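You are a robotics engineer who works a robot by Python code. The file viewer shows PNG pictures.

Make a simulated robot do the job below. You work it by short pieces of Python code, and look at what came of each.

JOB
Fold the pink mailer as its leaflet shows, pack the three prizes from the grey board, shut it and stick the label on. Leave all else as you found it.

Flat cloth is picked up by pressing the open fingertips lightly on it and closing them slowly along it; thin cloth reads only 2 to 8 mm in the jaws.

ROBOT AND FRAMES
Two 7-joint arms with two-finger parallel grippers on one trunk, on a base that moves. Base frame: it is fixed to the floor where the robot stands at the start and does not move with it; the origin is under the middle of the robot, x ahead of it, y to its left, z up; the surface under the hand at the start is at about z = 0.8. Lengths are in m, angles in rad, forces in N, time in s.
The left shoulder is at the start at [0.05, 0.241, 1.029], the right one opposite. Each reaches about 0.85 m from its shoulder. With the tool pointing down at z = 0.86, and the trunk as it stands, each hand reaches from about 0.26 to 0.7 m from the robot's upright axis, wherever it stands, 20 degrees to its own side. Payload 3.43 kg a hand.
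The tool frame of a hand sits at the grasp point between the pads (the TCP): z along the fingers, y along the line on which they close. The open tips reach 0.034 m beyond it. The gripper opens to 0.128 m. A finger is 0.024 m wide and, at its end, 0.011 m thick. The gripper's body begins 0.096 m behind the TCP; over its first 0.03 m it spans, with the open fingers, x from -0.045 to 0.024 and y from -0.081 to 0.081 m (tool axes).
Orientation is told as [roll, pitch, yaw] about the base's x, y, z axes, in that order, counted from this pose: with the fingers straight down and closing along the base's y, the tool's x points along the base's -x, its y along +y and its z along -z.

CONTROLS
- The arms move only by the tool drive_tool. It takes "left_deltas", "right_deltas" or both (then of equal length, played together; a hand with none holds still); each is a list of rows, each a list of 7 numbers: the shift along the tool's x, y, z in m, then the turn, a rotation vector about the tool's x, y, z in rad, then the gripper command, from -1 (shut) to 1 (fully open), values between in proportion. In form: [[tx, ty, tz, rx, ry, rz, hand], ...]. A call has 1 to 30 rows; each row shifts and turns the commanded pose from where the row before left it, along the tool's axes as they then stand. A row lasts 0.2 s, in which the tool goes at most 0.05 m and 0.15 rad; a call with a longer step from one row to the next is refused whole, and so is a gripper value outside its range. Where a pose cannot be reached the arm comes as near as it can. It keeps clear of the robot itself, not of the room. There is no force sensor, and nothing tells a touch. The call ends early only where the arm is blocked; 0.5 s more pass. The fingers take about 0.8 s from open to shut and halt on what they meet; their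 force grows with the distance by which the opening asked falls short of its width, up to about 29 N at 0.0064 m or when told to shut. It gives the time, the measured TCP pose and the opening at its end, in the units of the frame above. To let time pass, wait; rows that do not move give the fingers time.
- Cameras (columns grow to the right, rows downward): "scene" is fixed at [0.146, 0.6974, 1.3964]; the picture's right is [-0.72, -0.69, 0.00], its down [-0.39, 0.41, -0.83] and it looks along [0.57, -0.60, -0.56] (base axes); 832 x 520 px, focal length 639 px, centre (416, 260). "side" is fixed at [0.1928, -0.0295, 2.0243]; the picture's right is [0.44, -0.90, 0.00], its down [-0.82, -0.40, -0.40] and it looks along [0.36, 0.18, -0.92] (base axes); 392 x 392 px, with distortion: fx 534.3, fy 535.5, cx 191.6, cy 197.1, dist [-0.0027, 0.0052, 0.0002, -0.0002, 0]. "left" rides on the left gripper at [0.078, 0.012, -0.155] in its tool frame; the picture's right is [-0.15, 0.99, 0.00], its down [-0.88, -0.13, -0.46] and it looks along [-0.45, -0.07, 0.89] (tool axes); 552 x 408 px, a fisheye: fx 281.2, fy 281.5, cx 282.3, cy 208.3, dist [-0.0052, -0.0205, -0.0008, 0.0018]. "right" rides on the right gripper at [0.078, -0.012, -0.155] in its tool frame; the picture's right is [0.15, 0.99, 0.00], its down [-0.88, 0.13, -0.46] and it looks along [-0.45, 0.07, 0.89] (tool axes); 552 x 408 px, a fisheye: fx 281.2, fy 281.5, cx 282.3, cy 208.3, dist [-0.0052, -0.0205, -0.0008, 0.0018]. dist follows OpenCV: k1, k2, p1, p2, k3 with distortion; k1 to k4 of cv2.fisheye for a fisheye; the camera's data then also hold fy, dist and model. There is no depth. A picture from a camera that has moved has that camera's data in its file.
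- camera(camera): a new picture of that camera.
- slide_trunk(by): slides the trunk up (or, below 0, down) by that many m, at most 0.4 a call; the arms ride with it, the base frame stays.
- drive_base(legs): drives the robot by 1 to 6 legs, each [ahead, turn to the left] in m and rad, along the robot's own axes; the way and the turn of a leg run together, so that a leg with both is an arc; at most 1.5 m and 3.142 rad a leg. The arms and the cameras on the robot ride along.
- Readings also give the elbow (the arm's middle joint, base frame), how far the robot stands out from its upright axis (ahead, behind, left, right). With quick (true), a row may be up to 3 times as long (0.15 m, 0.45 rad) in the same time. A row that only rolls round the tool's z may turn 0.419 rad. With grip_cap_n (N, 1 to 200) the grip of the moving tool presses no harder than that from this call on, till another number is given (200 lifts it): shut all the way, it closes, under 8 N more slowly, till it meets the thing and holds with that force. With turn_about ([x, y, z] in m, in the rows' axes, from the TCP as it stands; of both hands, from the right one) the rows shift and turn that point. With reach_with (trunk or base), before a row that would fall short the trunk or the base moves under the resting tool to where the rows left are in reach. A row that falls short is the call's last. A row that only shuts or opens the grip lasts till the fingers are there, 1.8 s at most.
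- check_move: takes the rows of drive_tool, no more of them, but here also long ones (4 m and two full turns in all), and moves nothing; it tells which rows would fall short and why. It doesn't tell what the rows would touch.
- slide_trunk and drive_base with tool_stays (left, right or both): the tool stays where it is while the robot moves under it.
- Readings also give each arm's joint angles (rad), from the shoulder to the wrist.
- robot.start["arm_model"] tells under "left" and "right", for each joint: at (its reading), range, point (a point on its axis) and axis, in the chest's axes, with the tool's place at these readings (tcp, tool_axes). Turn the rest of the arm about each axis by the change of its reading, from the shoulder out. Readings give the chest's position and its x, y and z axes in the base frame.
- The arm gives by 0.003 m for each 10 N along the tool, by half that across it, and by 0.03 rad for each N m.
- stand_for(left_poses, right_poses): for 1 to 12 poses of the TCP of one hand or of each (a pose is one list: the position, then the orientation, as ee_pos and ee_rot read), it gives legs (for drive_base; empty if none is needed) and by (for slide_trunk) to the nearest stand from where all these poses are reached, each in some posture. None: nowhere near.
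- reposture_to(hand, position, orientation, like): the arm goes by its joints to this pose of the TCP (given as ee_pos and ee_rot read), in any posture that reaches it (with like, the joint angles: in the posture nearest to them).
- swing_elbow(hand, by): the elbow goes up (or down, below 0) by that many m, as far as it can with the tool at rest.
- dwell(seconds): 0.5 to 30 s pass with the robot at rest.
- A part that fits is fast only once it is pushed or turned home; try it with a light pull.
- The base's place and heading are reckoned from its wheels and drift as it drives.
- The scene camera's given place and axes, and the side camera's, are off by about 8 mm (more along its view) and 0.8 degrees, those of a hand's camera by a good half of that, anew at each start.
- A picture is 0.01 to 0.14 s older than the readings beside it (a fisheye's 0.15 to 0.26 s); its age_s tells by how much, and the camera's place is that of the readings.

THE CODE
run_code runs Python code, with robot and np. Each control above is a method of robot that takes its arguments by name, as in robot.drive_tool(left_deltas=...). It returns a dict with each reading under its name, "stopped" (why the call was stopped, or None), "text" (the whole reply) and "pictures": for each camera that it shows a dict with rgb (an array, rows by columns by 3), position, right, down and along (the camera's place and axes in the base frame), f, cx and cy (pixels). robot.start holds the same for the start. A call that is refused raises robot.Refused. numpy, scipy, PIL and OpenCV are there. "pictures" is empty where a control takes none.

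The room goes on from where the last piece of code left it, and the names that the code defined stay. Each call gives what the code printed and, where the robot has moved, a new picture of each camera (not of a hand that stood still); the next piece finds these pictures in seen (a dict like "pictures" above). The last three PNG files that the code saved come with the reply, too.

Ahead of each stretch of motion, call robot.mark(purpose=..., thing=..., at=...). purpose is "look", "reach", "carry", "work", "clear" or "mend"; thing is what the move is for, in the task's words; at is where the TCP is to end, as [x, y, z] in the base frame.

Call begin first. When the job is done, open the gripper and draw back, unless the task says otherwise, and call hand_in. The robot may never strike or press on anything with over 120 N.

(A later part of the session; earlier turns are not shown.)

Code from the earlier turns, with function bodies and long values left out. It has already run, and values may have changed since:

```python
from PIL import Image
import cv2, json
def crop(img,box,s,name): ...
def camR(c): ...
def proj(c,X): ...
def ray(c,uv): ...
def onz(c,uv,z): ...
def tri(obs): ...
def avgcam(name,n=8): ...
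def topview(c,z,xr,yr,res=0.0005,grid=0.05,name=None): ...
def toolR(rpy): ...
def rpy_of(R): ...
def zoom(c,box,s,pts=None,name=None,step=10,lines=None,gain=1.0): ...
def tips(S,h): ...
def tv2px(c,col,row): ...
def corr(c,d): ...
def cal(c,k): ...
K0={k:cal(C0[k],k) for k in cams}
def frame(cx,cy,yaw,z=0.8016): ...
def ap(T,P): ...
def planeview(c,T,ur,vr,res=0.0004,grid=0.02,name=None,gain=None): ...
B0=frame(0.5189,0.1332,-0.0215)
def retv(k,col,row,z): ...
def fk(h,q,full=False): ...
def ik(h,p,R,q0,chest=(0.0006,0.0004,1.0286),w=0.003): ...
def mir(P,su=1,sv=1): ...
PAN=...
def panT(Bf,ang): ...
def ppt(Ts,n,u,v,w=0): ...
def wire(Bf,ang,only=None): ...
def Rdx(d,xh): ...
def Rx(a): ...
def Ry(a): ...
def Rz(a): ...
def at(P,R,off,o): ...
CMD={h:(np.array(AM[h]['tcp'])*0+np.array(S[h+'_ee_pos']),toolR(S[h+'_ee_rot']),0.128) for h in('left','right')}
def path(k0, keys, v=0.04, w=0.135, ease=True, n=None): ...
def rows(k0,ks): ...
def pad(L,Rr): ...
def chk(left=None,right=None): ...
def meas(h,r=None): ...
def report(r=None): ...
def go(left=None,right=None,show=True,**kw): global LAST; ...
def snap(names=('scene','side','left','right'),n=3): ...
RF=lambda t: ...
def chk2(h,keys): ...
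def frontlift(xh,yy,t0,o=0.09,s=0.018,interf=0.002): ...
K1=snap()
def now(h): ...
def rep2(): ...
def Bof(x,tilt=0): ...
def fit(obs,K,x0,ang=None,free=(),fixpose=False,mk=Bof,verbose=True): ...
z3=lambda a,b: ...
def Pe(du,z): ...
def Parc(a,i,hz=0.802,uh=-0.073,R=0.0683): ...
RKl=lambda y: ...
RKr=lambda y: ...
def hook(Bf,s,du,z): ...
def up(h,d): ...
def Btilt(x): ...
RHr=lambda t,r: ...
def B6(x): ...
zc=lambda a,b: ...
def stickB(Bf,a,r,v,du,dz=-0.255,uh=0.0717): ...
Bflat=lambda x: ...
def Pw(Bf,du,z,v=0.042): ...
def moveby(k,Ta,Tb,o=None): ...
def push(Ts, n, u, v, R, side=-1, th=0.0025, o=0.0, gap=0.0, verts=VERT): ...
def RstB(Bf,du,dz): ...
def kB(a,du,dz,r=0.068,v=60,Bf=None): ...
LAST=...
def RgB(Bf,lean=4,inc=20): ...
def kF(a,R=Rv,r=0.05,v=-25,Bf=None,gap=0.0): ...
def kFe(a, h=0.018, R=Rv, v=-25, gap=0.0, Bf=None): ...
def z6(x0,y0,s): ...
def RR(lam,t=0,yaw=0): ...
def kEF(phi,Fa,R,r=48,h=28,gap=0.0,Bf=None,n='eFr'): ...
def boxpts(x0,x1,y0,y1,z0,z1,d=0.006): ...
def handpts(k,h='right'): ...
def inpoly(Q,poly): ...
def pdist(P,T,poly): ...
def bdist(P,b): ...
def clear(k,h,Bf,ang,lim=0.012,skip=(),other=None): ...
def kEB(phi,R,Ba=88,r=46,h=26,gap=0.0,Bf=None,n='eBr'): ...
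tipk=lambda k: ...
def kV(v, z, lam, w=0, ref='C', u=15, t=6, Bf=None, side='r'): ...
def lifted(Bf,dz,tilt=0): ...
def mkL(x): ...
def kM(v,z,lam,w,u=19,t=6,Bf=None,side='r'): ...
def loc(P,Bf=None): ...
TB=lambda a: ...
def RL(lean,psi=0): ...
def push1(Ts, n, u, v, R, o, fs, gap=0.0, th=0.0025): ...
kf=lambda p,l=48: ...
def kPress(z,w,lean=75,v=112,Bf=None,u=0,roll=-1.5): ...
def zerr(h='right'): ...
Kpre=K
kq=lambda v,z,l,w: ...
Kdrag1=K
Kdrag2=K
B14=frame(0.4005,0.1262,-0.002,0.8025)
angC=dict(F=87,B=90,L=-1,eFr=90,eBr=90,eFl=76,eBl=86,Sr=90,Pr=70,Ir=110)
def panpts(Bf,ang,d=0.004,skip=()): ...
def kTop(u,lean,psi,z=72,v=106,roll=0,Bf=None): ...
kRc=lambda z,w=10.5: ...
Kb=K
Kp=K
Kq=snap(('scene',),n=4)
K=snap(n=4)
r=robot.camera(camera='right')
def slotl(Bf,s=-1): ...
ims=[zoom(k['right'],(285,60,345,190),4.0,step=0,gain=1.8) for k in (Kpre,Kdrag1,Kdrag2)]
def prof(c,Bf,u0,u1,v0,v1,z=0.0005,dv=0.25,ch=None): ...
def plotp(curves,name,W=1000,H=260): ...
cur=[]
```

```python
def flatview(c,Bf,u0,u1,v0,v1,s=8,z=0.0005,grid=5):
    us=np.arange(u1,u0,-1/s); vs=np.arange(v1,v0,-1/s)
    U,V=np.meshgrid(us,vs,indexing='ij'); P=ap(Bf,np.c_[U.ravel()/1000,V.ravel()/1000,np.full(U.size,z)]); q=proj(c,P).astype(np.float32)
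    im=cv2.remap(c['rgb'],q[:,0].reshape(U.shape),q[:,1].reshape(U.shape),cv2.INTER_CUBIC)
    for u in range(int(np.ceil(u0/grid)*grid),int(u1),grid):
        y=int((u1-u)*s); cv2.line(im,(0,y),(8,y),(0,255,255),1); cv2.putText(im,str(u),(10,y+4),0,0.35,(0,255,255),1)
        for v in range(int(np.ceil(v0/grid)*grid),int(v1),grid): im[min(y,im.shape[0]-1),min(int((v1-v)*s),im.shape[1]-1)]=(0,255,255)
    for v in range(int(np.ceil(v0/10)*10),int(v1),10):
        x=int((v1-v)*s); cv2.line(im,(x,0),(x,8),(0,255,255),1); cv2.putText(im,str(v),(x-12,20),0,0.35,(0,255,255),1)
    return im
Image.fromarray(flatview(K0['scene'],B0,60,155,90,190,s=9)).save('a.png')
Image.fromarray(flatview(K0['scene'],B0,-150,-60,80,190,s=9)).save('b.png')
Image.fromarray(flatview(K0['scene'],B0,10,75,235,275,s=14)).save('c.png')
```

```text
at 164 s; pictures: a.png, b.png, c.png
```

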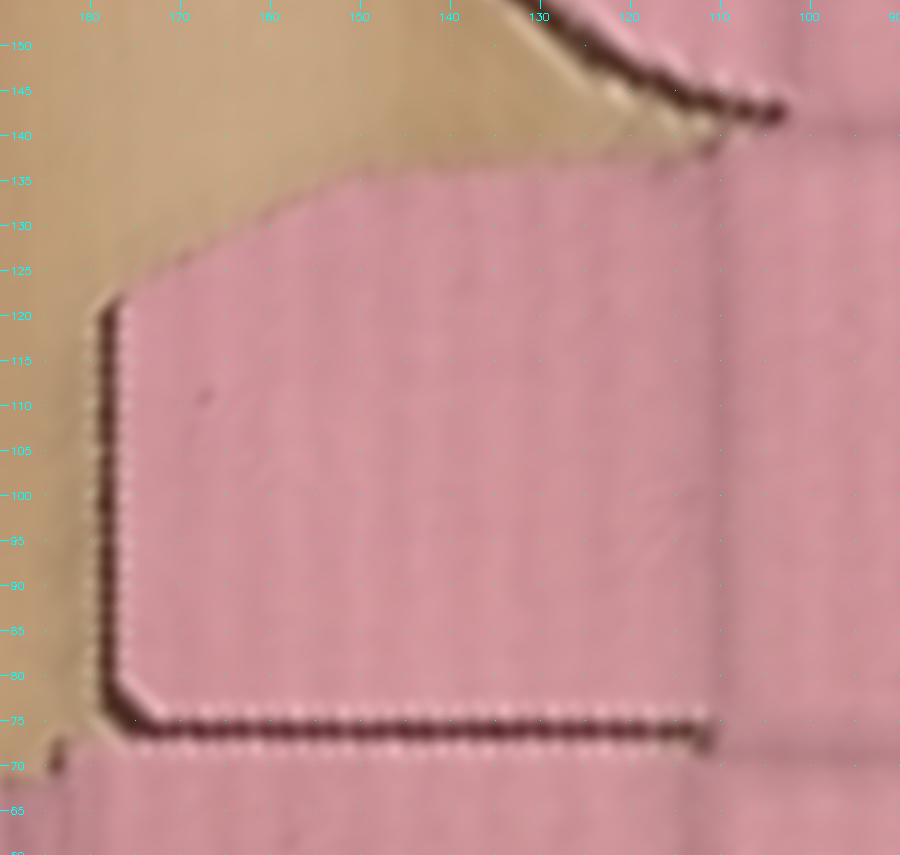

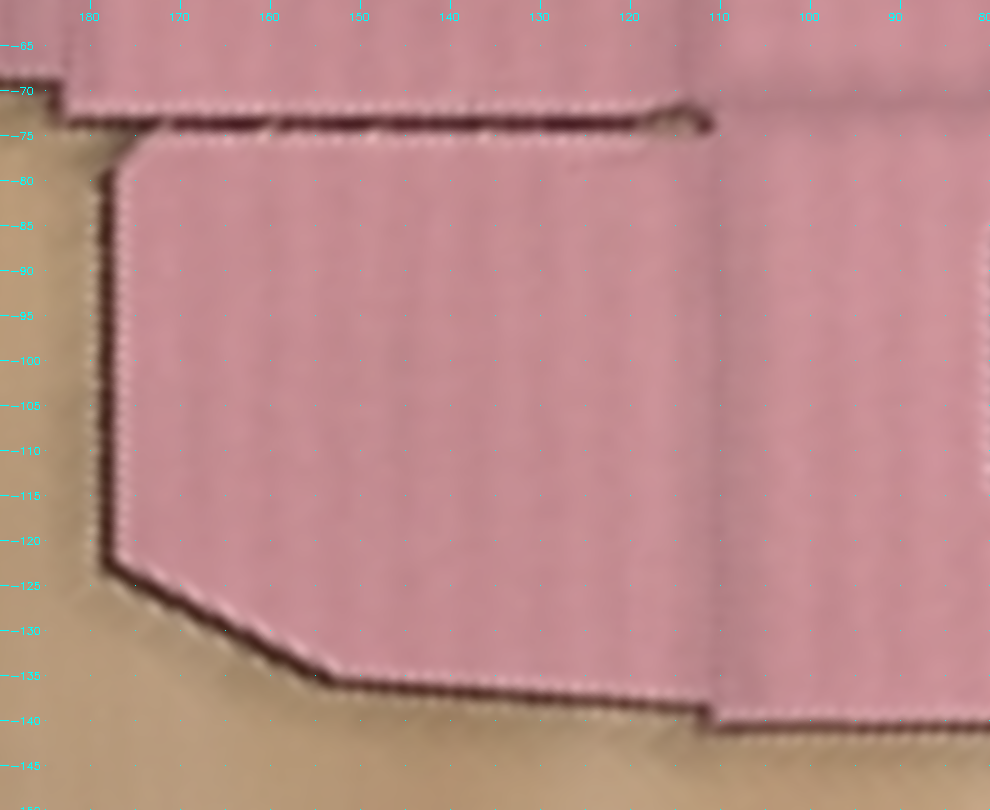

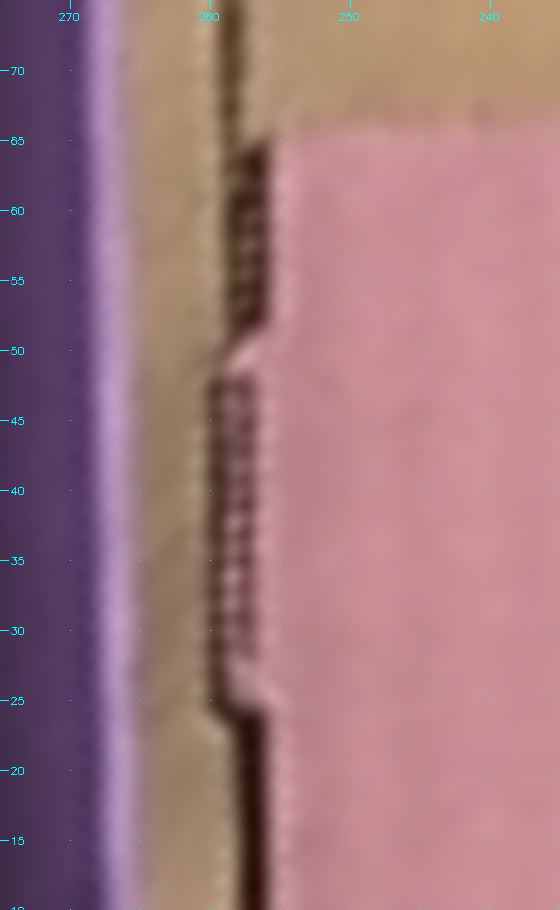

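```python
def vprof(c,Bf,u0,u1,v,z0,z1,dz=0.2):
    zs=np.arange(z0,z1,dz); us=np.linspace(u0,u1,50)
    P=ap(Bf,np.array([[u/1000,v/1000,z/1000] for z in zs for u in us])); q=proj(c,P).astype(np.float32)
    im=cv2.remap(c['rgb'].astype(np.float32),q[:,0].reshape(len(zs),-1),q[:,1].reshape(len(zs),-1),cv2.INTER_CUBIC)
    return zs,im.mean(1)
rowsim=[]
for nm,k in [('squeeze',Kpre),('drag1',Kdrag1),('drag2',Kdrag2),('clamp',Kb),('press',Kp),('press+sq',Kq),('open',K)]:
    zs,y=vprof(k['scene'],B14,48,64,-103,55,85)
    im=np.repeat(y[None],60,0); im=cv2.resize(np.clip(im*1.15,0,255).astype(np.uint8),(1200,60),interpolation=cv2.INTER_LINEAR)
    g=y[:,1]; cv2.putText(im,nm,(5,20),0,0.6,(255,255,255),1)
    for z in range(55,85): cv2.line(im,((z-55)*40,50),((z-55)*40,60),(0,255,255),1); cv2.putText(im,str(z),((z-55)*40+2,58),0,0.33,(0,255,255),1)
    pl=np.full((70,1200,3),255,np.uint8)
    for ch,col in((1,(0,150,0)),(2,(0,0,200))):
        cv2.polylines(pl,[np.c_[np.linspace(0,1199,len(zs)),69-(y[:,ch]-30)/200*69].astype(np.int32)],False,col,1)
    rowsim+= [im,pl]
Image.fromarray(np.vstack(rowsim)).save('a.png')
d=K['scene']['position']-ap(B14,np.array([0.055,-0.103,0.07])); print(d,np.rad2deg(np.arctan2(d[2],d[1])))
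```

```text
[-0.29669514  0.65912358  0.5195045 ] 38.2442832268463
at 164 s; pictures: a.png
```

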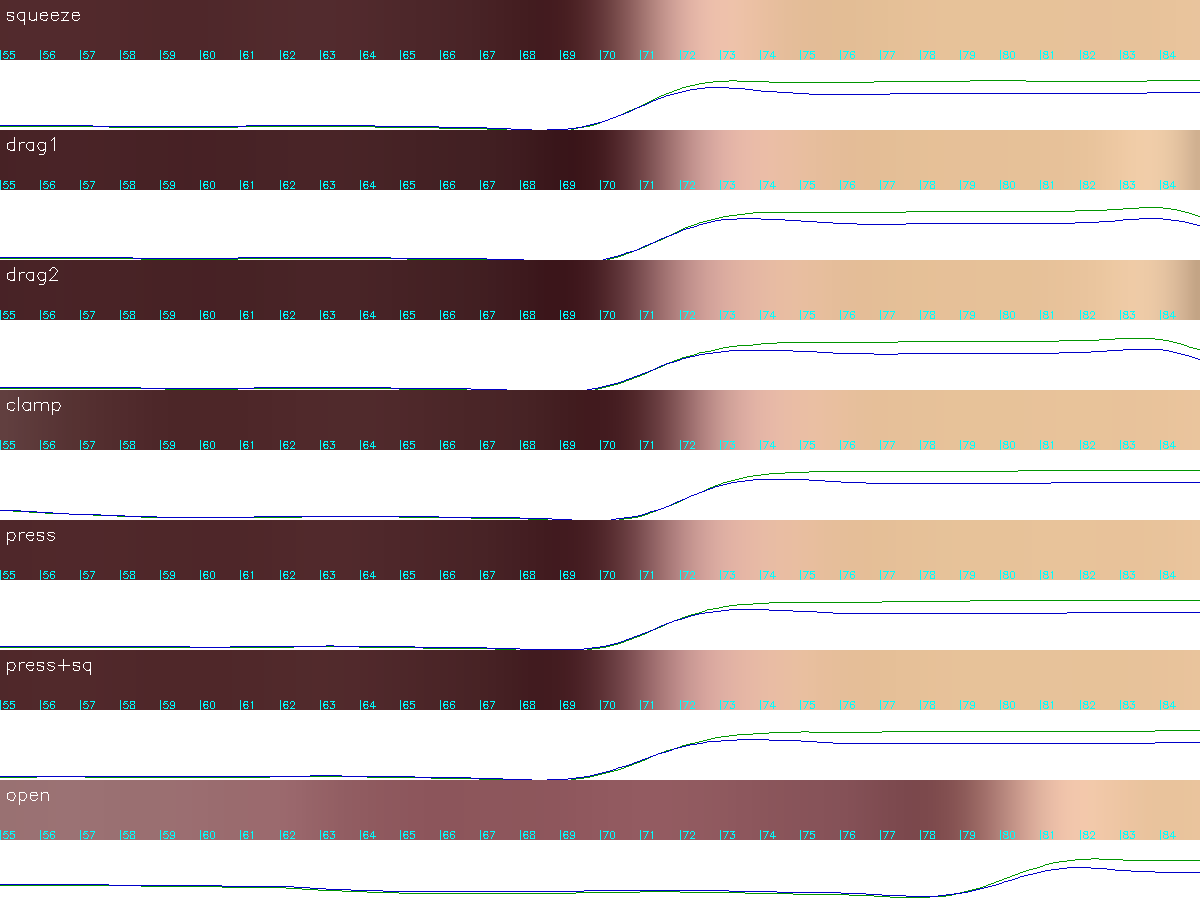

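```python
Rp=[kM(107,19,-4.5,18,u=16,Bf=B14),kRc(19.5,11.3),kRc(19.5,11.3),kRc(19.5,11.3),kRc(19,11.3),kRc(19,11.3)]
Lp=[kTop(-49,66,12,z=z,v=v) for z,v in [(80,107),(80,106),(80,105),(79,105),(78,105),(77,105)]]
robot.mark(purpose='mend',thing='right inner wall of the pink mailer',at=Rp[-1][0].tolist())
go(Lp,Rp)
K=snap(n=4)
p,R,o=meas('left'); print(loc(p+R@np.array([-0.012,0,0.034]),B14)); print([loc(t,B14) for t in tips(LAST,'right')[[0,4]]])
a=zoom(K['scene'],(440,130,740,480),2.8,lines=wire(B14,angC,only=['base','F','B','L']),name='a.png',step=50,gain=1.2)
c=np.hstack([zoom(k['right'],(275,45,345,185),6.5,step=0,gain=1.5) for k in (Kb,K)]); Image.fromarray(c).save('c.png')
```

```text
>> ["left joints allow a turn about the tool's z of: [2.443, -4.887]", "right joints allow a turn about the tool's z of: [5.061, -1.396]"]
left pos [0.3477 0.0475 0.9044] err mm [1.8 0.6 0.1] rot err deg [0.1  0.05 0.05] open 0.0 q [ 1.75  1.22 -1.89  2.42 -1.12  0.32 -0.57]
right pos [0.4145 0.0231 0.8546] err mm [ 1.8  2.2 -0.6] rot err deg [ 0.58 -0.13  0.18] open 0.0122 q [ 1.83  0.12 -1.66  1.64 -1.43  1.57 -1.63]
t 166.5 stopped None chest [-0.0002, -0.0008, 1.0281] base [-0.0007, -0.0022, -0.001]
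[ -47.2 -104.4   77.1]
[array([  5.9, -99.6,  16.6]), array([   5.9, -111.8,   17.6])]
at 167 s; pictures: scene, right, left, side, a.png, c.png
```

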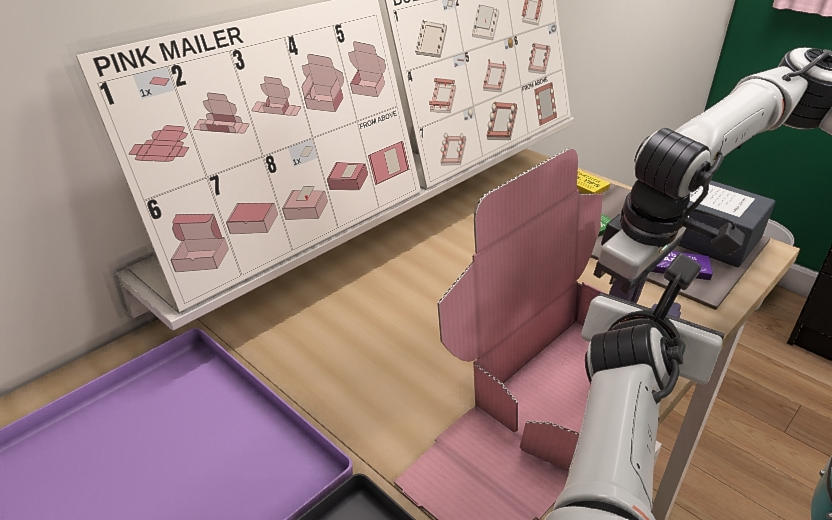

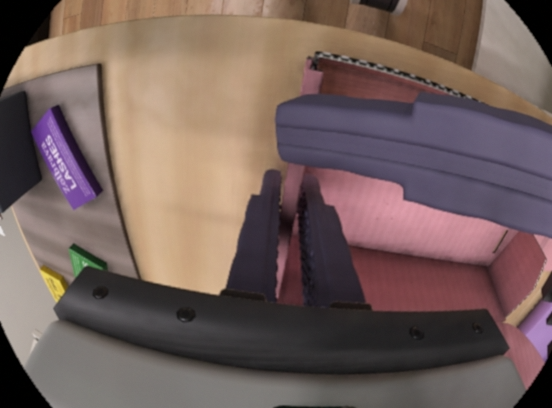

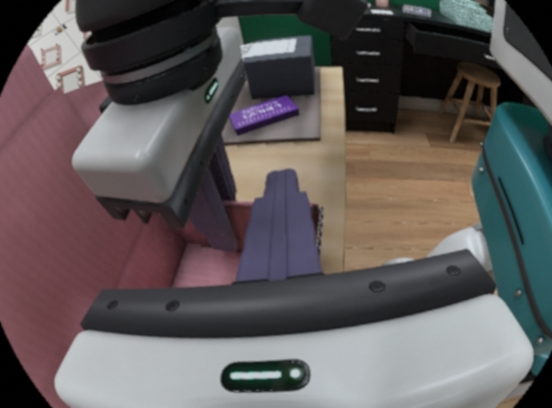

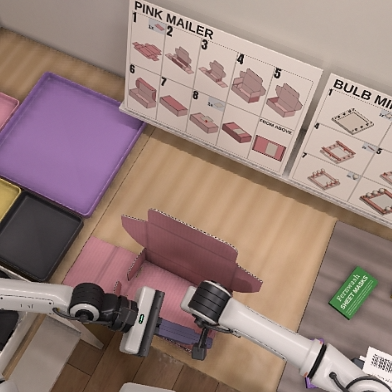

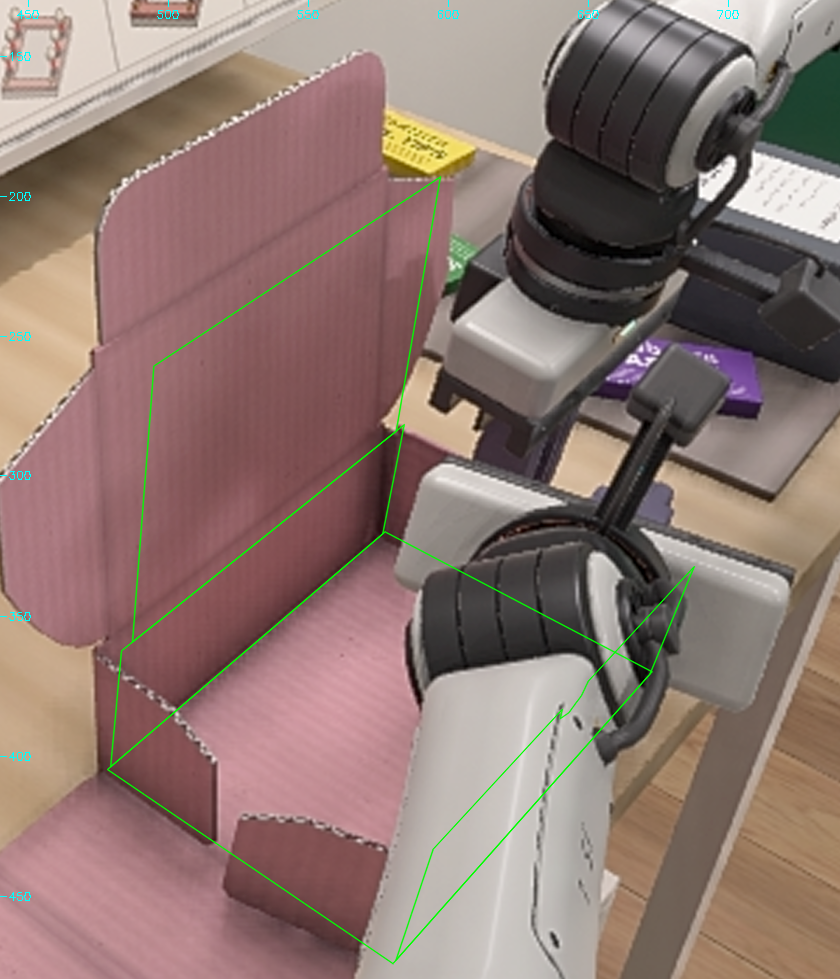

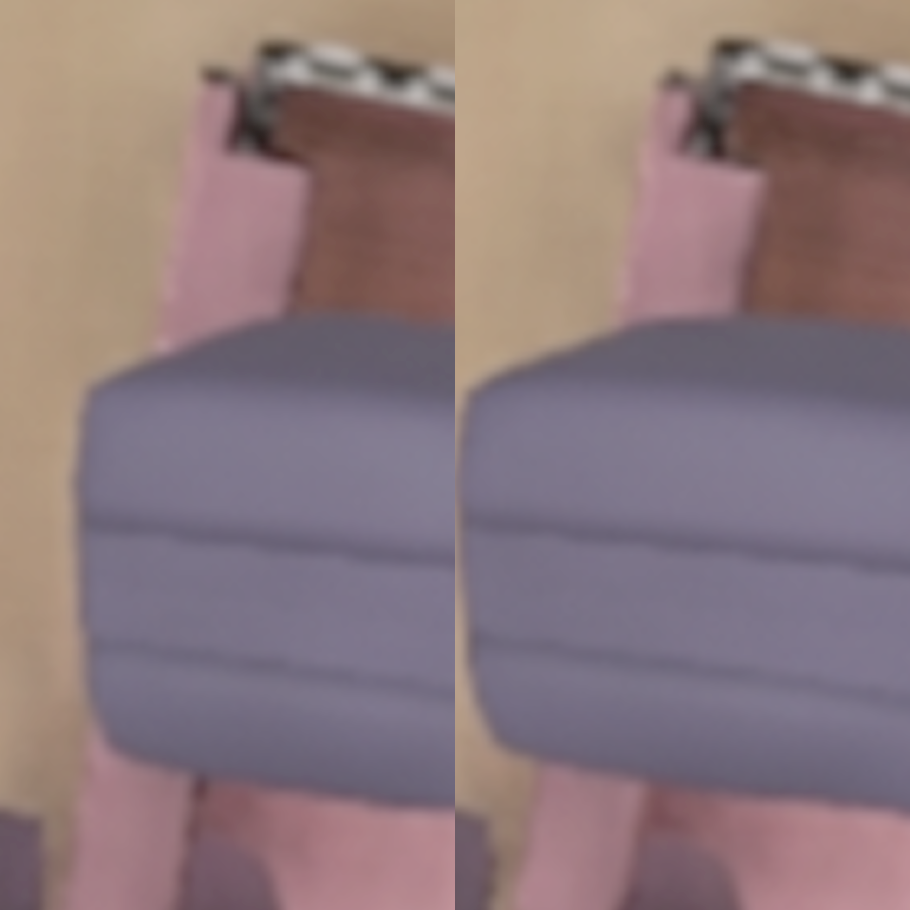

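```python
Kb2=K
robot.mark(purpose='work',thing='top of the right inner wall of the pink mailer',at=kTop(-49,66,12,z=69,v=102)[0].tolist())
go([kTop(-49,66,12,z=z,v=102.3) for z in (76,74,71,68,65,63,62,62)],None)
K=snap(n=4); Kp2=K
p,R,o=meas('left'); print(loc(p+R@np.array([-0.012,0,0.034]),B14))
def strips(lst,name='a.png',u=(48,64),v=-103,Bf=None):
    rowsim=[]
    for nm,k in lst:
        zs,y=vprof(k['scene'],B14 if Bf is None else Bf,u[0],u[1],v,55,85)
        im=np.repeat(y[None],60,0); im=cv2.resize(np.clip(im*1.15,0,255).astype(np.uint8),(1200,60),interpolation=cv2.INTER_LINEAR)
        cv2.putText(im,nm,(5,20),0,0.6,(255,255,255),1)
        for z in range(55,85): cv2.line(im,((z-55)*40,50),((z-55)*40,60),(0,255,255),1); cv2.putText(im,str(z),((z-55)*40+2,58),0,0.33,(0,255,255),1)
        rowsim+=[im]
    Image.fromarray(np.vstack(rowsim)).save(name)
strips([('press1',Kq),('clamp2',Kb2),('press2',K)])
c=np.hstack([zoom(k['right'],(275,45,345,185),6.5,step=0,gain=1.5) for k in (Kb2,K)]); Image.fromarray(c).save('c.png')
```

```text
>> ["left joints allow a turn about the tool's z of: [2.443, -5.061]"]
left pos [0.3471 0.049  0.8969] err mm [ 1.2 -0.6  7.6] rot err deg [-1.39 -0.99  0.36] open 0.0 q [ 1.69  1.23 -1.87  2.41 -1.1   0.29 -0.65]
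right pos [0.4144 0.0225 0.8539] err mm [ 1.7  1.6 -1.3] rot err deg [0.19 0.04 0.19] open 0.013 q [ 1.82  0.11 -1.66  1.64 -1.44  1.57 -1.63]
t 168.3 stopped None chest [-0.0008, -0.0007, 1.0283] base [-0.0007, -0.0022, -0.001]
[ -47.2 -103.5   70.3]
at 168 s; pictures: scene, left, side, a.png, c.png
```

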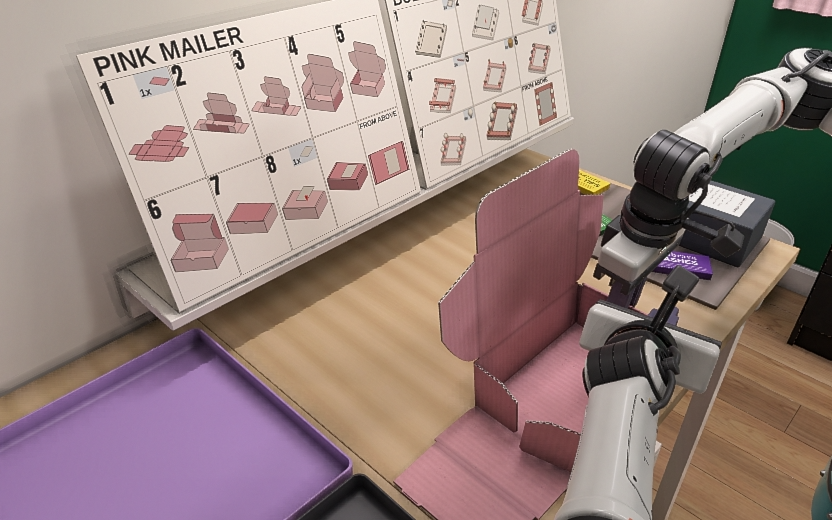

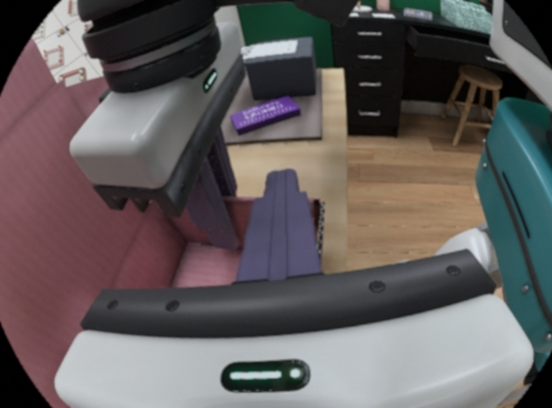

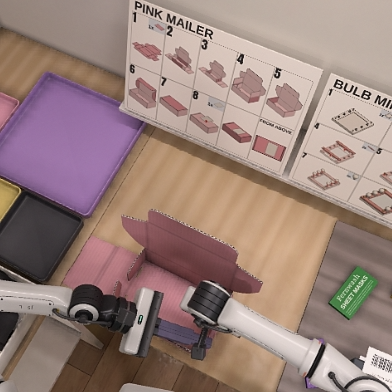

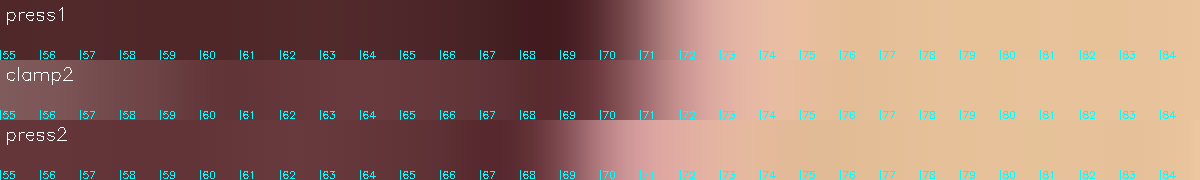

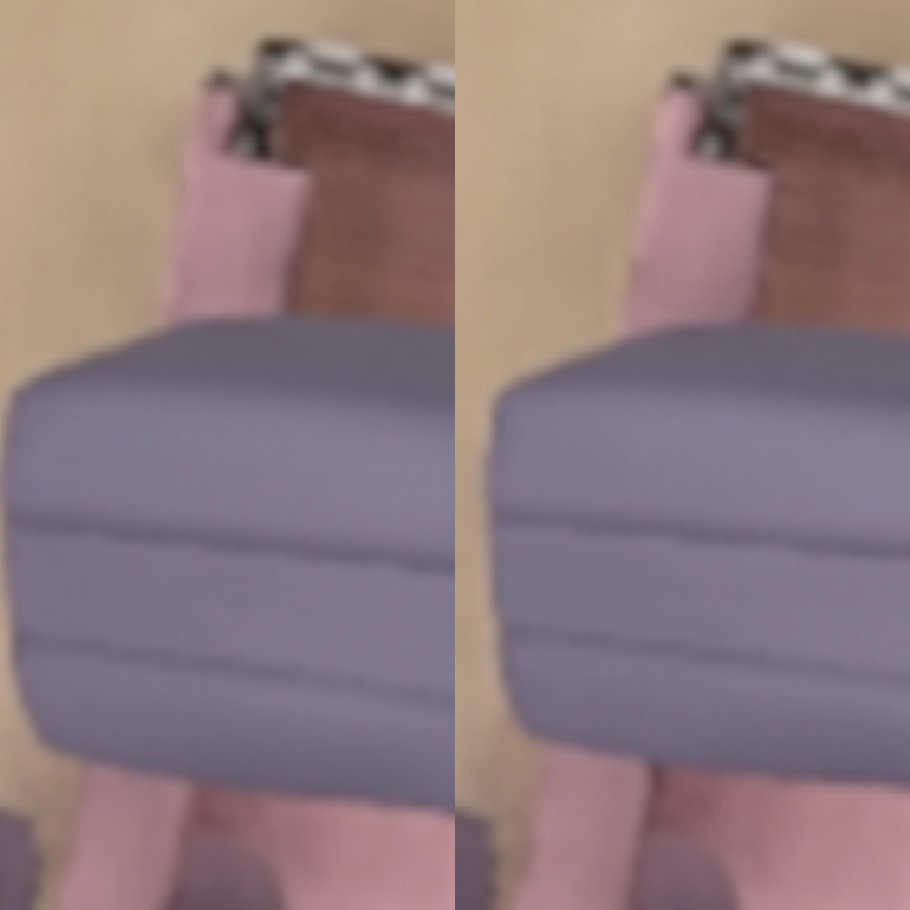

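```python
robot.mark(purpose='work',thing='top of the right inner wall of the pink mailer',at=kTop(-49,66,12,z=68,v=101)[0].tolist())
go([kTop(-49,66,12,z=z,v=v) for z,v in ((61,101.3),(59,100.5),(57,100.2),(56,100),(56,100))],None)
K=snap(n=4); Kp3=K
p,R,o=meas('left'); print(loc(p+R@np.array([-0.012,0,0.034]),B14)); print([loc(t,B14) for t in tips(LAST,'right')[[0,4]]])
strips([('press1',Kq),('clamp2',Kb2),('press2',Kp2),('press3',K)])
c=np.hstack([zoom(k['right'],(275,45,345,185),6.5,step=0,gain=1.5) for k in (Kp2,K)]); Image.fromarray(c).save('c.png')
b=np.hstack([zoom(k['scene'],(562,268,606,345),10,step=0,gain=1.7) for k in (Kb2,K)]); Image.fromarray(b).save('b.png')
```

```text
>> ["left joints allow a turn about the tool's z of: [2.443, -5.061]"]
left pos [0.3474 0.0489 0.8983] err mm [ 1.5 -3.  15. ] rot err deg [-2.02 -1.34  0.2 ] open 0.0 q [ 1.66  1.24 -1.86  2.41 -1.07  0.28 -0.7 ]
right pos [0.4144 0.0225 0.8539] err mm [ 1.7  1.6 -1.3] rot err deg [ 0.3  -0.07  0.2 ] open 0.013 q [ 1.82  0.11 -1.66  1.64 -1.44  1.57 -1.63]
t 169.4 stopped None chest [-0.001, -0.0009, 1.0282] base [-0.0007, -0.0022, -0.001]
[ -46.8 -103.8   72.1]
[array([   5.8, -100. ,   15.9]), array([   5.7, -113. ,   17. ])]
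at 170 s; pictures: scene, side, a.png, c.png, b.png
```

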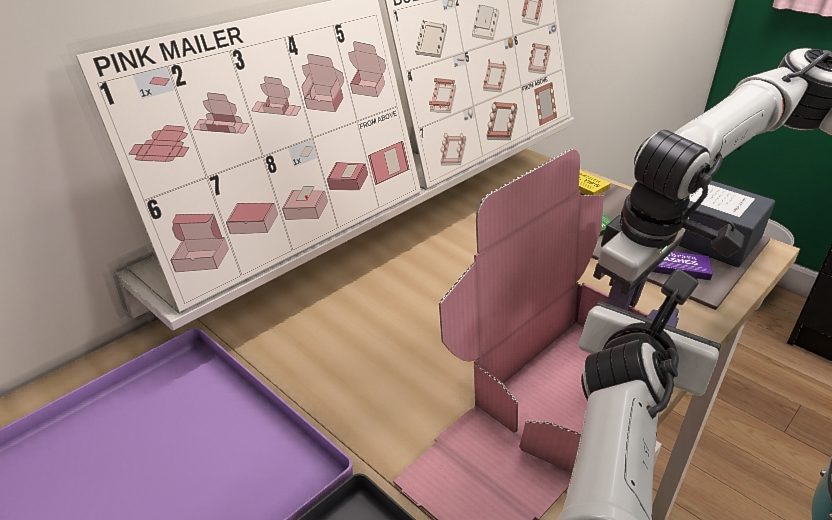

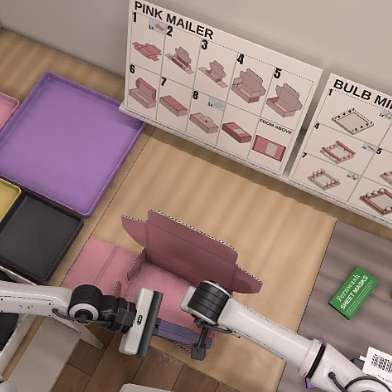

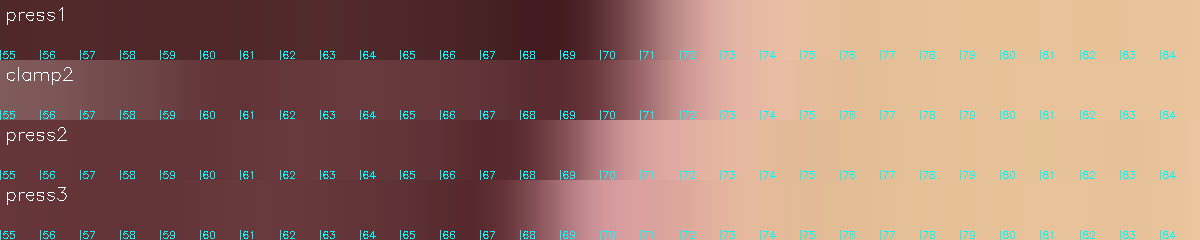

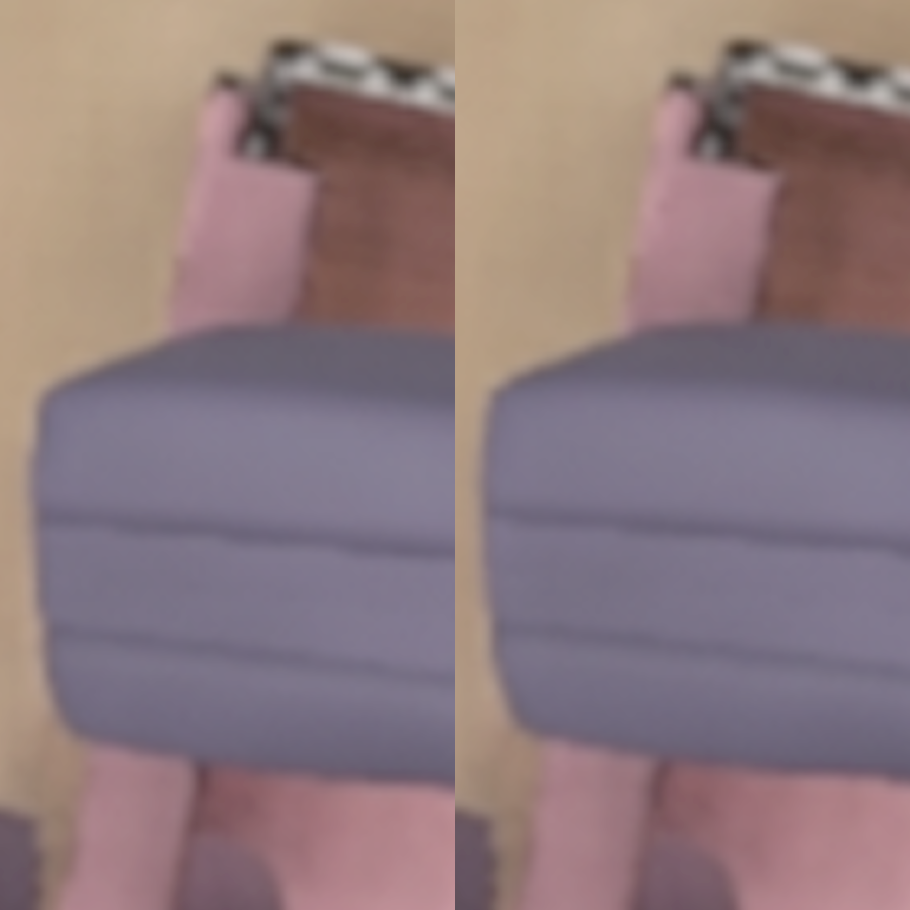

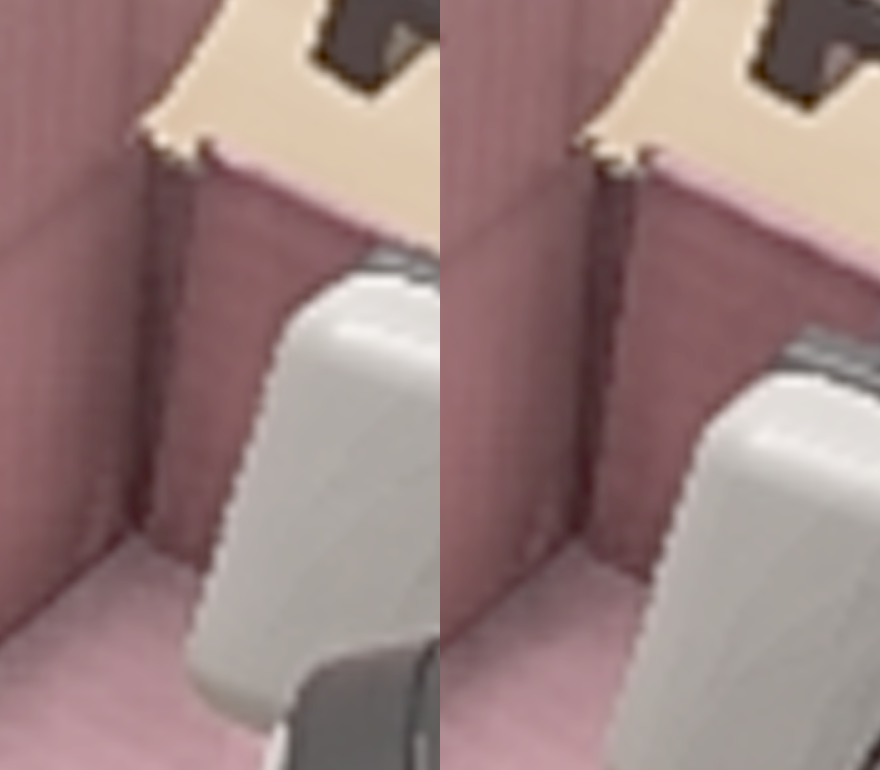

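```python
K=snap()
Image.fromarray(K['scene']['rgb']).resize((1664,1040),Image.BICUBIC).save('a.png')
Image.fromarray(K['right']['rgb']).resize((1104,816),Image.BICUBIC).save('b.png')
Image.fromarray(K['left']['rgb']).resize((1104,816),Image.BICUBIC).save('c.png')
print(PAN); print(angC)
```

```text
{'base': (None, None, [(-71.7, -111.5), (-71.7, 111.5), (71.7, 111.5), (71.7, -111.5)]), 'F': ('base', ((-71.7, 0), (0, 1)), [(-71.7, 109.3), (-140, 109.3), (-140, 11), (-133, 9), (-129.5, 0), (-133, -9), (-140, -11), (-140, -109.3), (-71.7, -109.3)]), 'B': ('base', ((71.7, 0), (0, -1)), [(71.7, 109.3), (141, 109.3), (141, -109.3), (71.7, -109.3)]), 'L': ('B', ((141, 0), (0, -1)), [(141, 102), (280, 102), (280, -102), (141, -102)]), 'T': ('L', ((280, 0), (0, -1)), [(280, 98), (325, 98), (335, 93), (340, 83), (340, -83), (335, -93), (325, -98), (280, -98)]), 'eFl': ('F', ((0, 109.3), (1, 0)), [(-74, 109.3), (-74, 174), (-77, 177), (-122, 177), (-135, 152), (-138, 109.3)]), 'eBl': ('B', ((0, 109.3), (1, 0)), [(74, 109.3), (74, 174), (77, 177), (122, 177), (135, 152), (138, 109.3)]), 'Wl': ('L', ((0, 102), (1, 0)), [(143, 102), (144, 110), (149, 120), (158, 131), (170, 142), (184, 152), (200, 162), (252, 162), (272, 102)]), 'Sl': ('base', ((0, 111.5), (1, 0)), [(-72.5, 111.5), (-72.5, 181.5), (72.5, 181.5), (72.5, 111.5)]), 'Pl': ('Sl', ((0, 181.5), (1, 0)), [(-69, 181.5), (-69, 188), (69, 188), (69, 181.5)]), 'Il': ('Pl', ((0, 188), (1, 0)), [(-69, 188), (-66, 254.5), (-50, 254.5), (-49, 257), (-26, 257), (-25, 254.5), (25, 254.5), (26, 257), (49, 257), (50, 254.5), (66, 254.5), (69, 188)]), 'eFr': ('F', ((0, -109.3), (-1, 0)), [(-74, -109.3), (-74, -174), (-77, -177), (-122, -177), (-135, -152), (-138, -109.3)]), 'eBr': ('B', ((0, -109.3), (-1, 0)), [(74, -109.3), (74, -174),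 (77, -177), (122, -177), (135, -152), (138, -109.3)]), 'Wr': ('L', ((0, -102), (-1, 0)), [(143, -102), (144, -110), (149, -120), (158, -131), (170, -142), (184, -152), (200, -162), (252, -162), (272, -102)]), 'Sr': ('base', ((0, -111.5), (-1, 0)), [(-72.5, -111.5), (-72.5, -181.5), (72.5, -181.5), (72.5, -111.5)]), 'Pr': ('Sr', ((0, -181.5), (-1, 0)), [(-69, -181.5), (-69, -188), (69, -188), (69, -181.5)]), 'Ir': ('Pr', ((0, -188), (-1, 0)), [(-69, -188), (-66, -254.5), (-50, -254.5), (-49, -257), (-26, -257), (-25, -254.5), (25, -254.5), (26, -257), (49, -257), (50, -254.5), (66, -254.5), (69, -188)])}
{'F': 87, 'B': 90, 'L': -1, 'eFr': 90, 'eBr': 90, 'eFl': 76, 'eBl': 86, 'Sr': 90, 'Pr': 70, 'Ir': 110}
at 170 s; pictures: a.png, b.png, c.png
```

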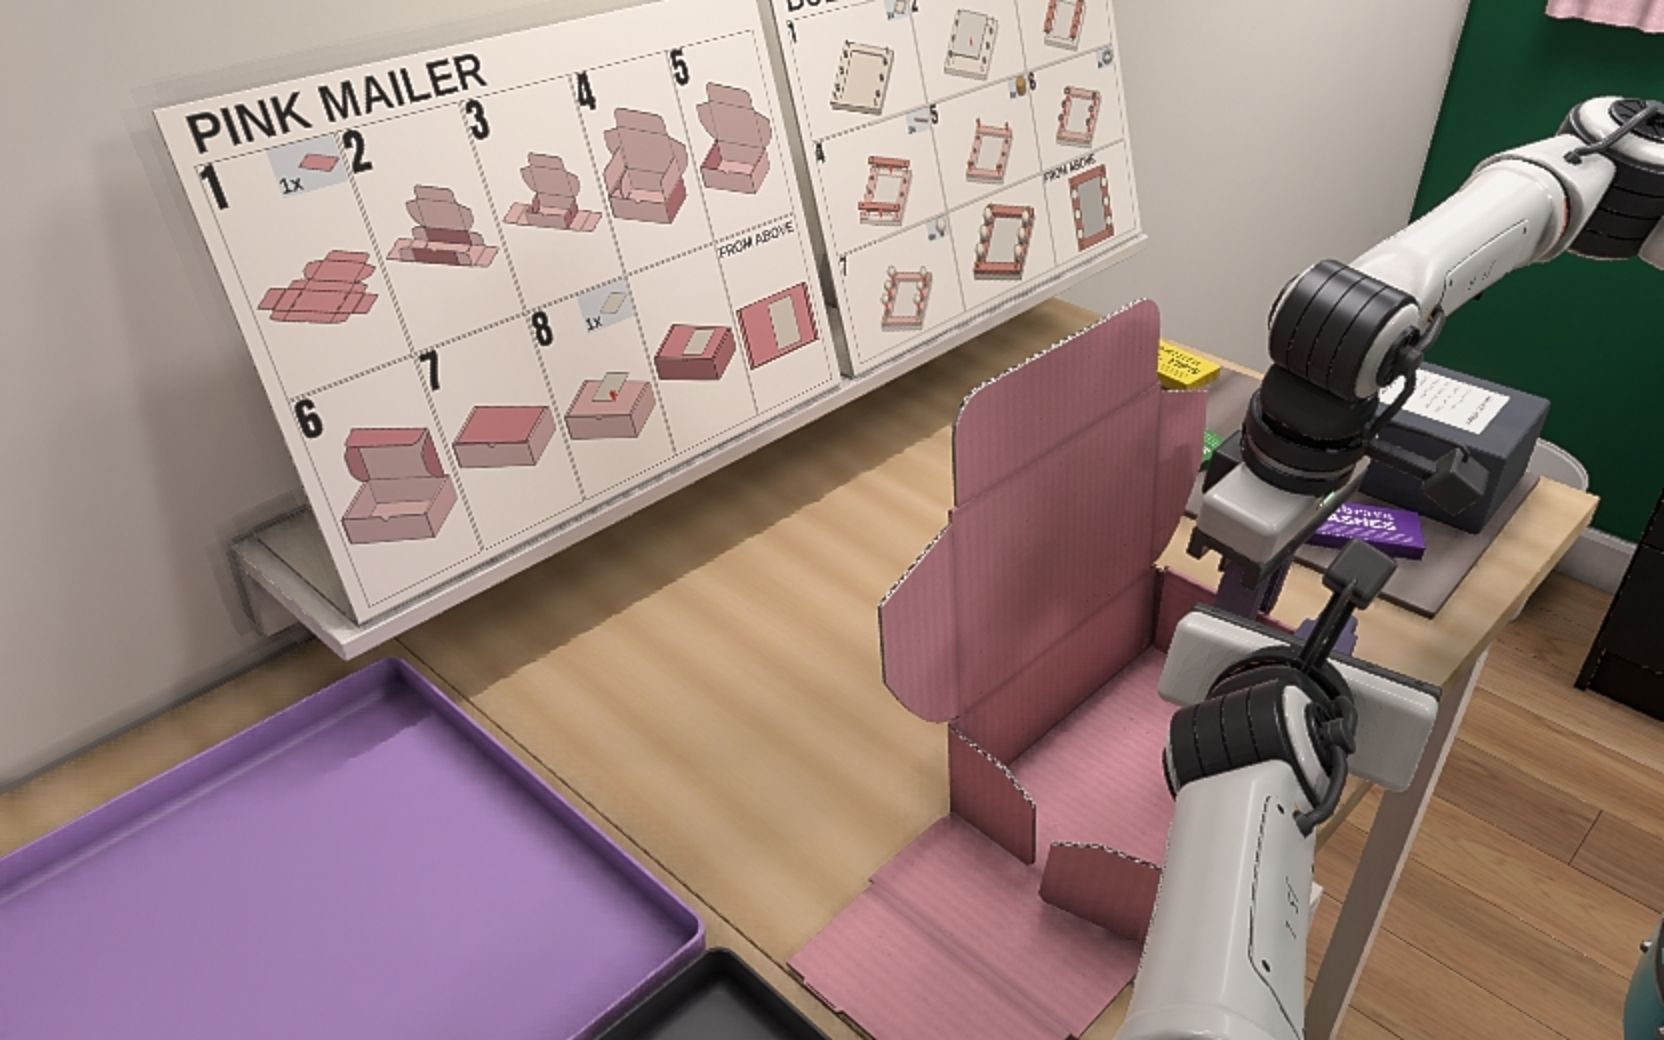

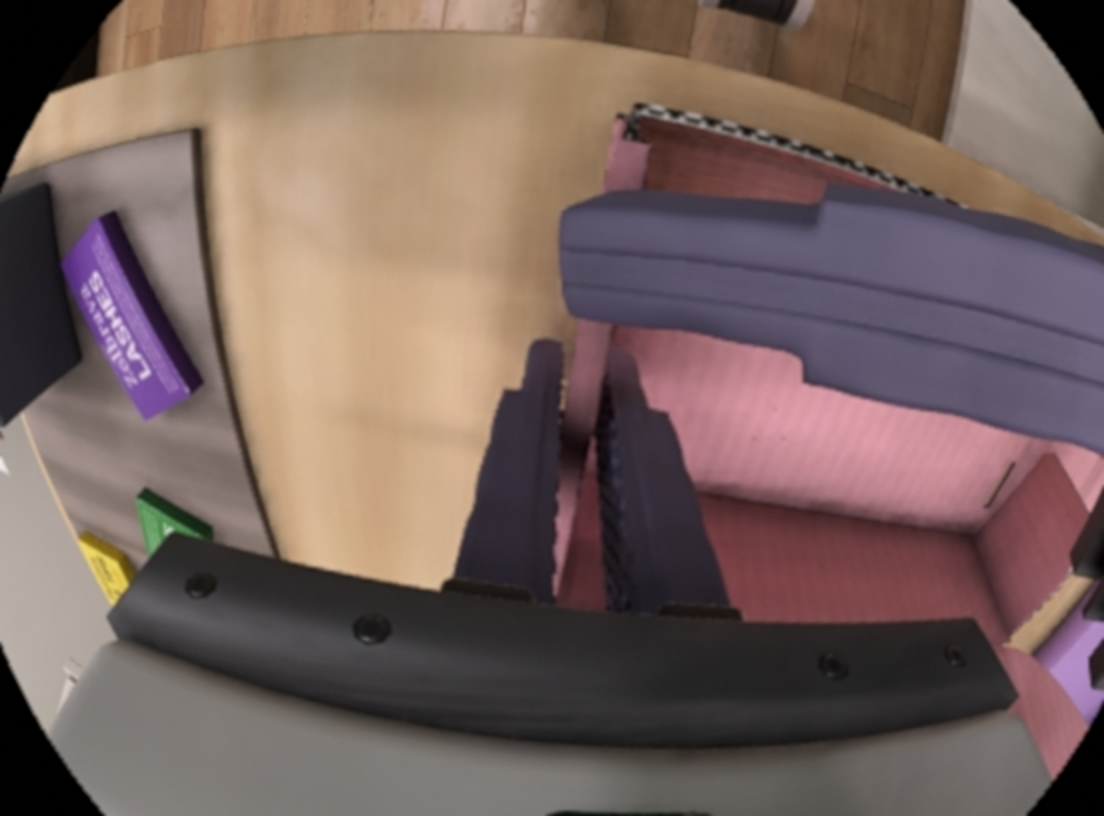

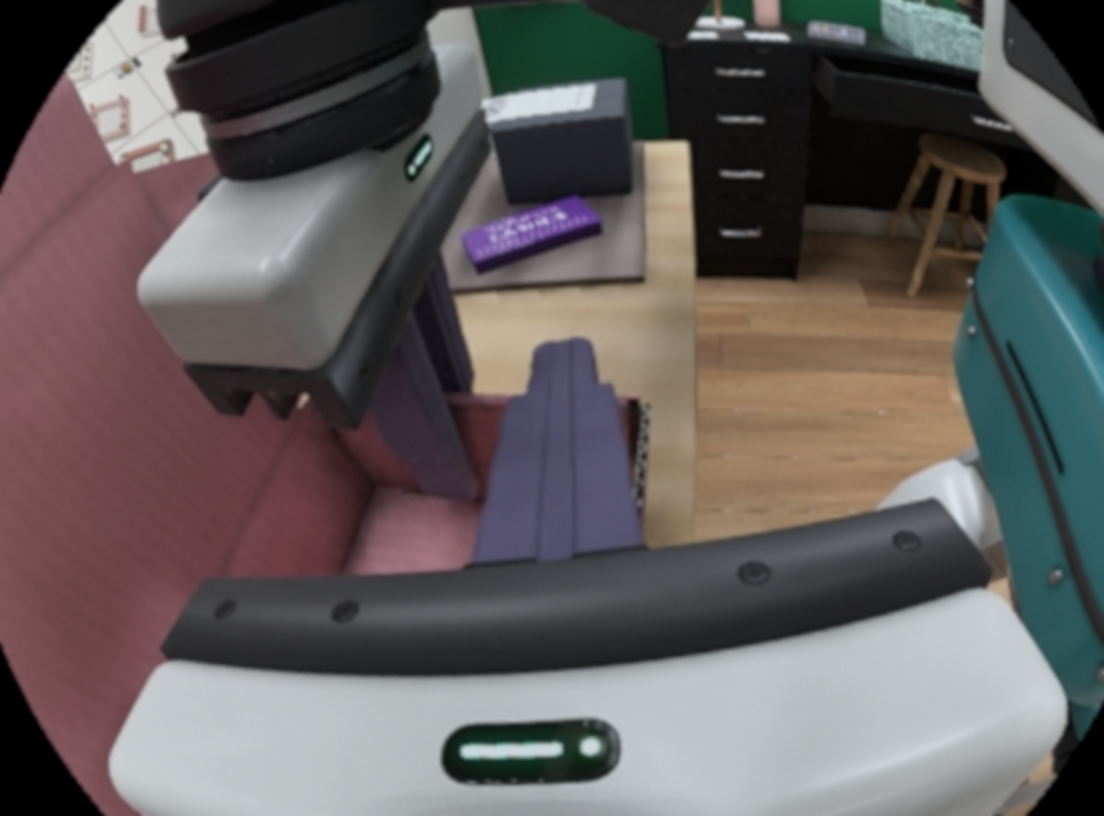

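```python
print(LAST['text'])
Kp3b=K
k1=kTop(-49,66,12,z=78,v=100)
robot.mark(purpose='clear',thing='right inner wall of the pink mailer',at=list(k1[0]))
L=path(CMD['left'],[k1],v=0.012); L+= [L[-1]]
go(L,None)
Kr1=snap()
strips([('press',Kp3b),('eased',Kr1),('p2',Kp2),('b2',Kb2)],'a.png')
im=np.hstack([zoom(k['scene'],(560,265,640,345),8) for k in (Kp3b,Kr1)]); Image.fromarray(im).save('b.png')
im=np.hstack([zoom(k['left'],(160,180,340,290),4,gain=1.5) for k in (Kp3b,Kr1)]); Image.fromarray(im).save('c.png')
```

```text
time_s: 169.4
left_ee_pos: [0.3474, 0.0489, 0.8983]
left_ee_rot: [-0.042, 1.191, 1.743]
left_opening: 0.0
left_joint angles: [1.656, 1.241, -1.857, 2.41, -1.073, 0.281, -0.695]
left_elbow: [0.1687, 0.5283, 1.035]
right_ee_pos: [0.4144, 0.0225, 0.8539]
right_ee_rot: [-0.082, -0.106, 0.001]
right_opening: 0.013
right_joint angles: [1.822, 0.11, -1.662, 1.637, -1.435, 1.571, -1.628]
right_elbow: [0.3529, -0.2551, 1.1043]
left joints allow a turn about the tool's z of: [2.443, -5.061]
trunk travel left (down, up): [-0.2, 0.201]
robot x, y, heading: [-0.0007, -0.0022, -0.001]
stands out: [0.448, 0.28, 0.59, 0.305]
chest position: [-0.001, -0.0009, 1.0282]
chest axes: [[1.0, 0.0, 0.0013], [0.0, 1.0, 0.0003], [-0.0013, -0.0003, 1.0]]
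>> ["left joints allow a turn about the tool's z of: [2.443, -4.712]"]
left pos [0.3478 0.052  0.9058] err mm [1.9 0.1 0.5] rot err deg [ 0.06 -0.01  0.04] open 0.0 q [ 1.72  1.24 -1.86  2.41 -1.09  0.35 -0.6 ]
right pos [0.4141 0.0237 0.8546] err mm [ 1.4  2.8 -0.6] rot err deg [0.3  0.04 0.09] open 0.0122 q [ 1.83  0.11 -1.66  1.64 -1.43  1.57 -1.63]
t 170.6 stopped None chest [-0.0001, -0.0007, 1.028] base [-0.0007, -0.0022, -0.001]
at 171 s; pictures: scene, left, side, a.png, b.png, c.png
```

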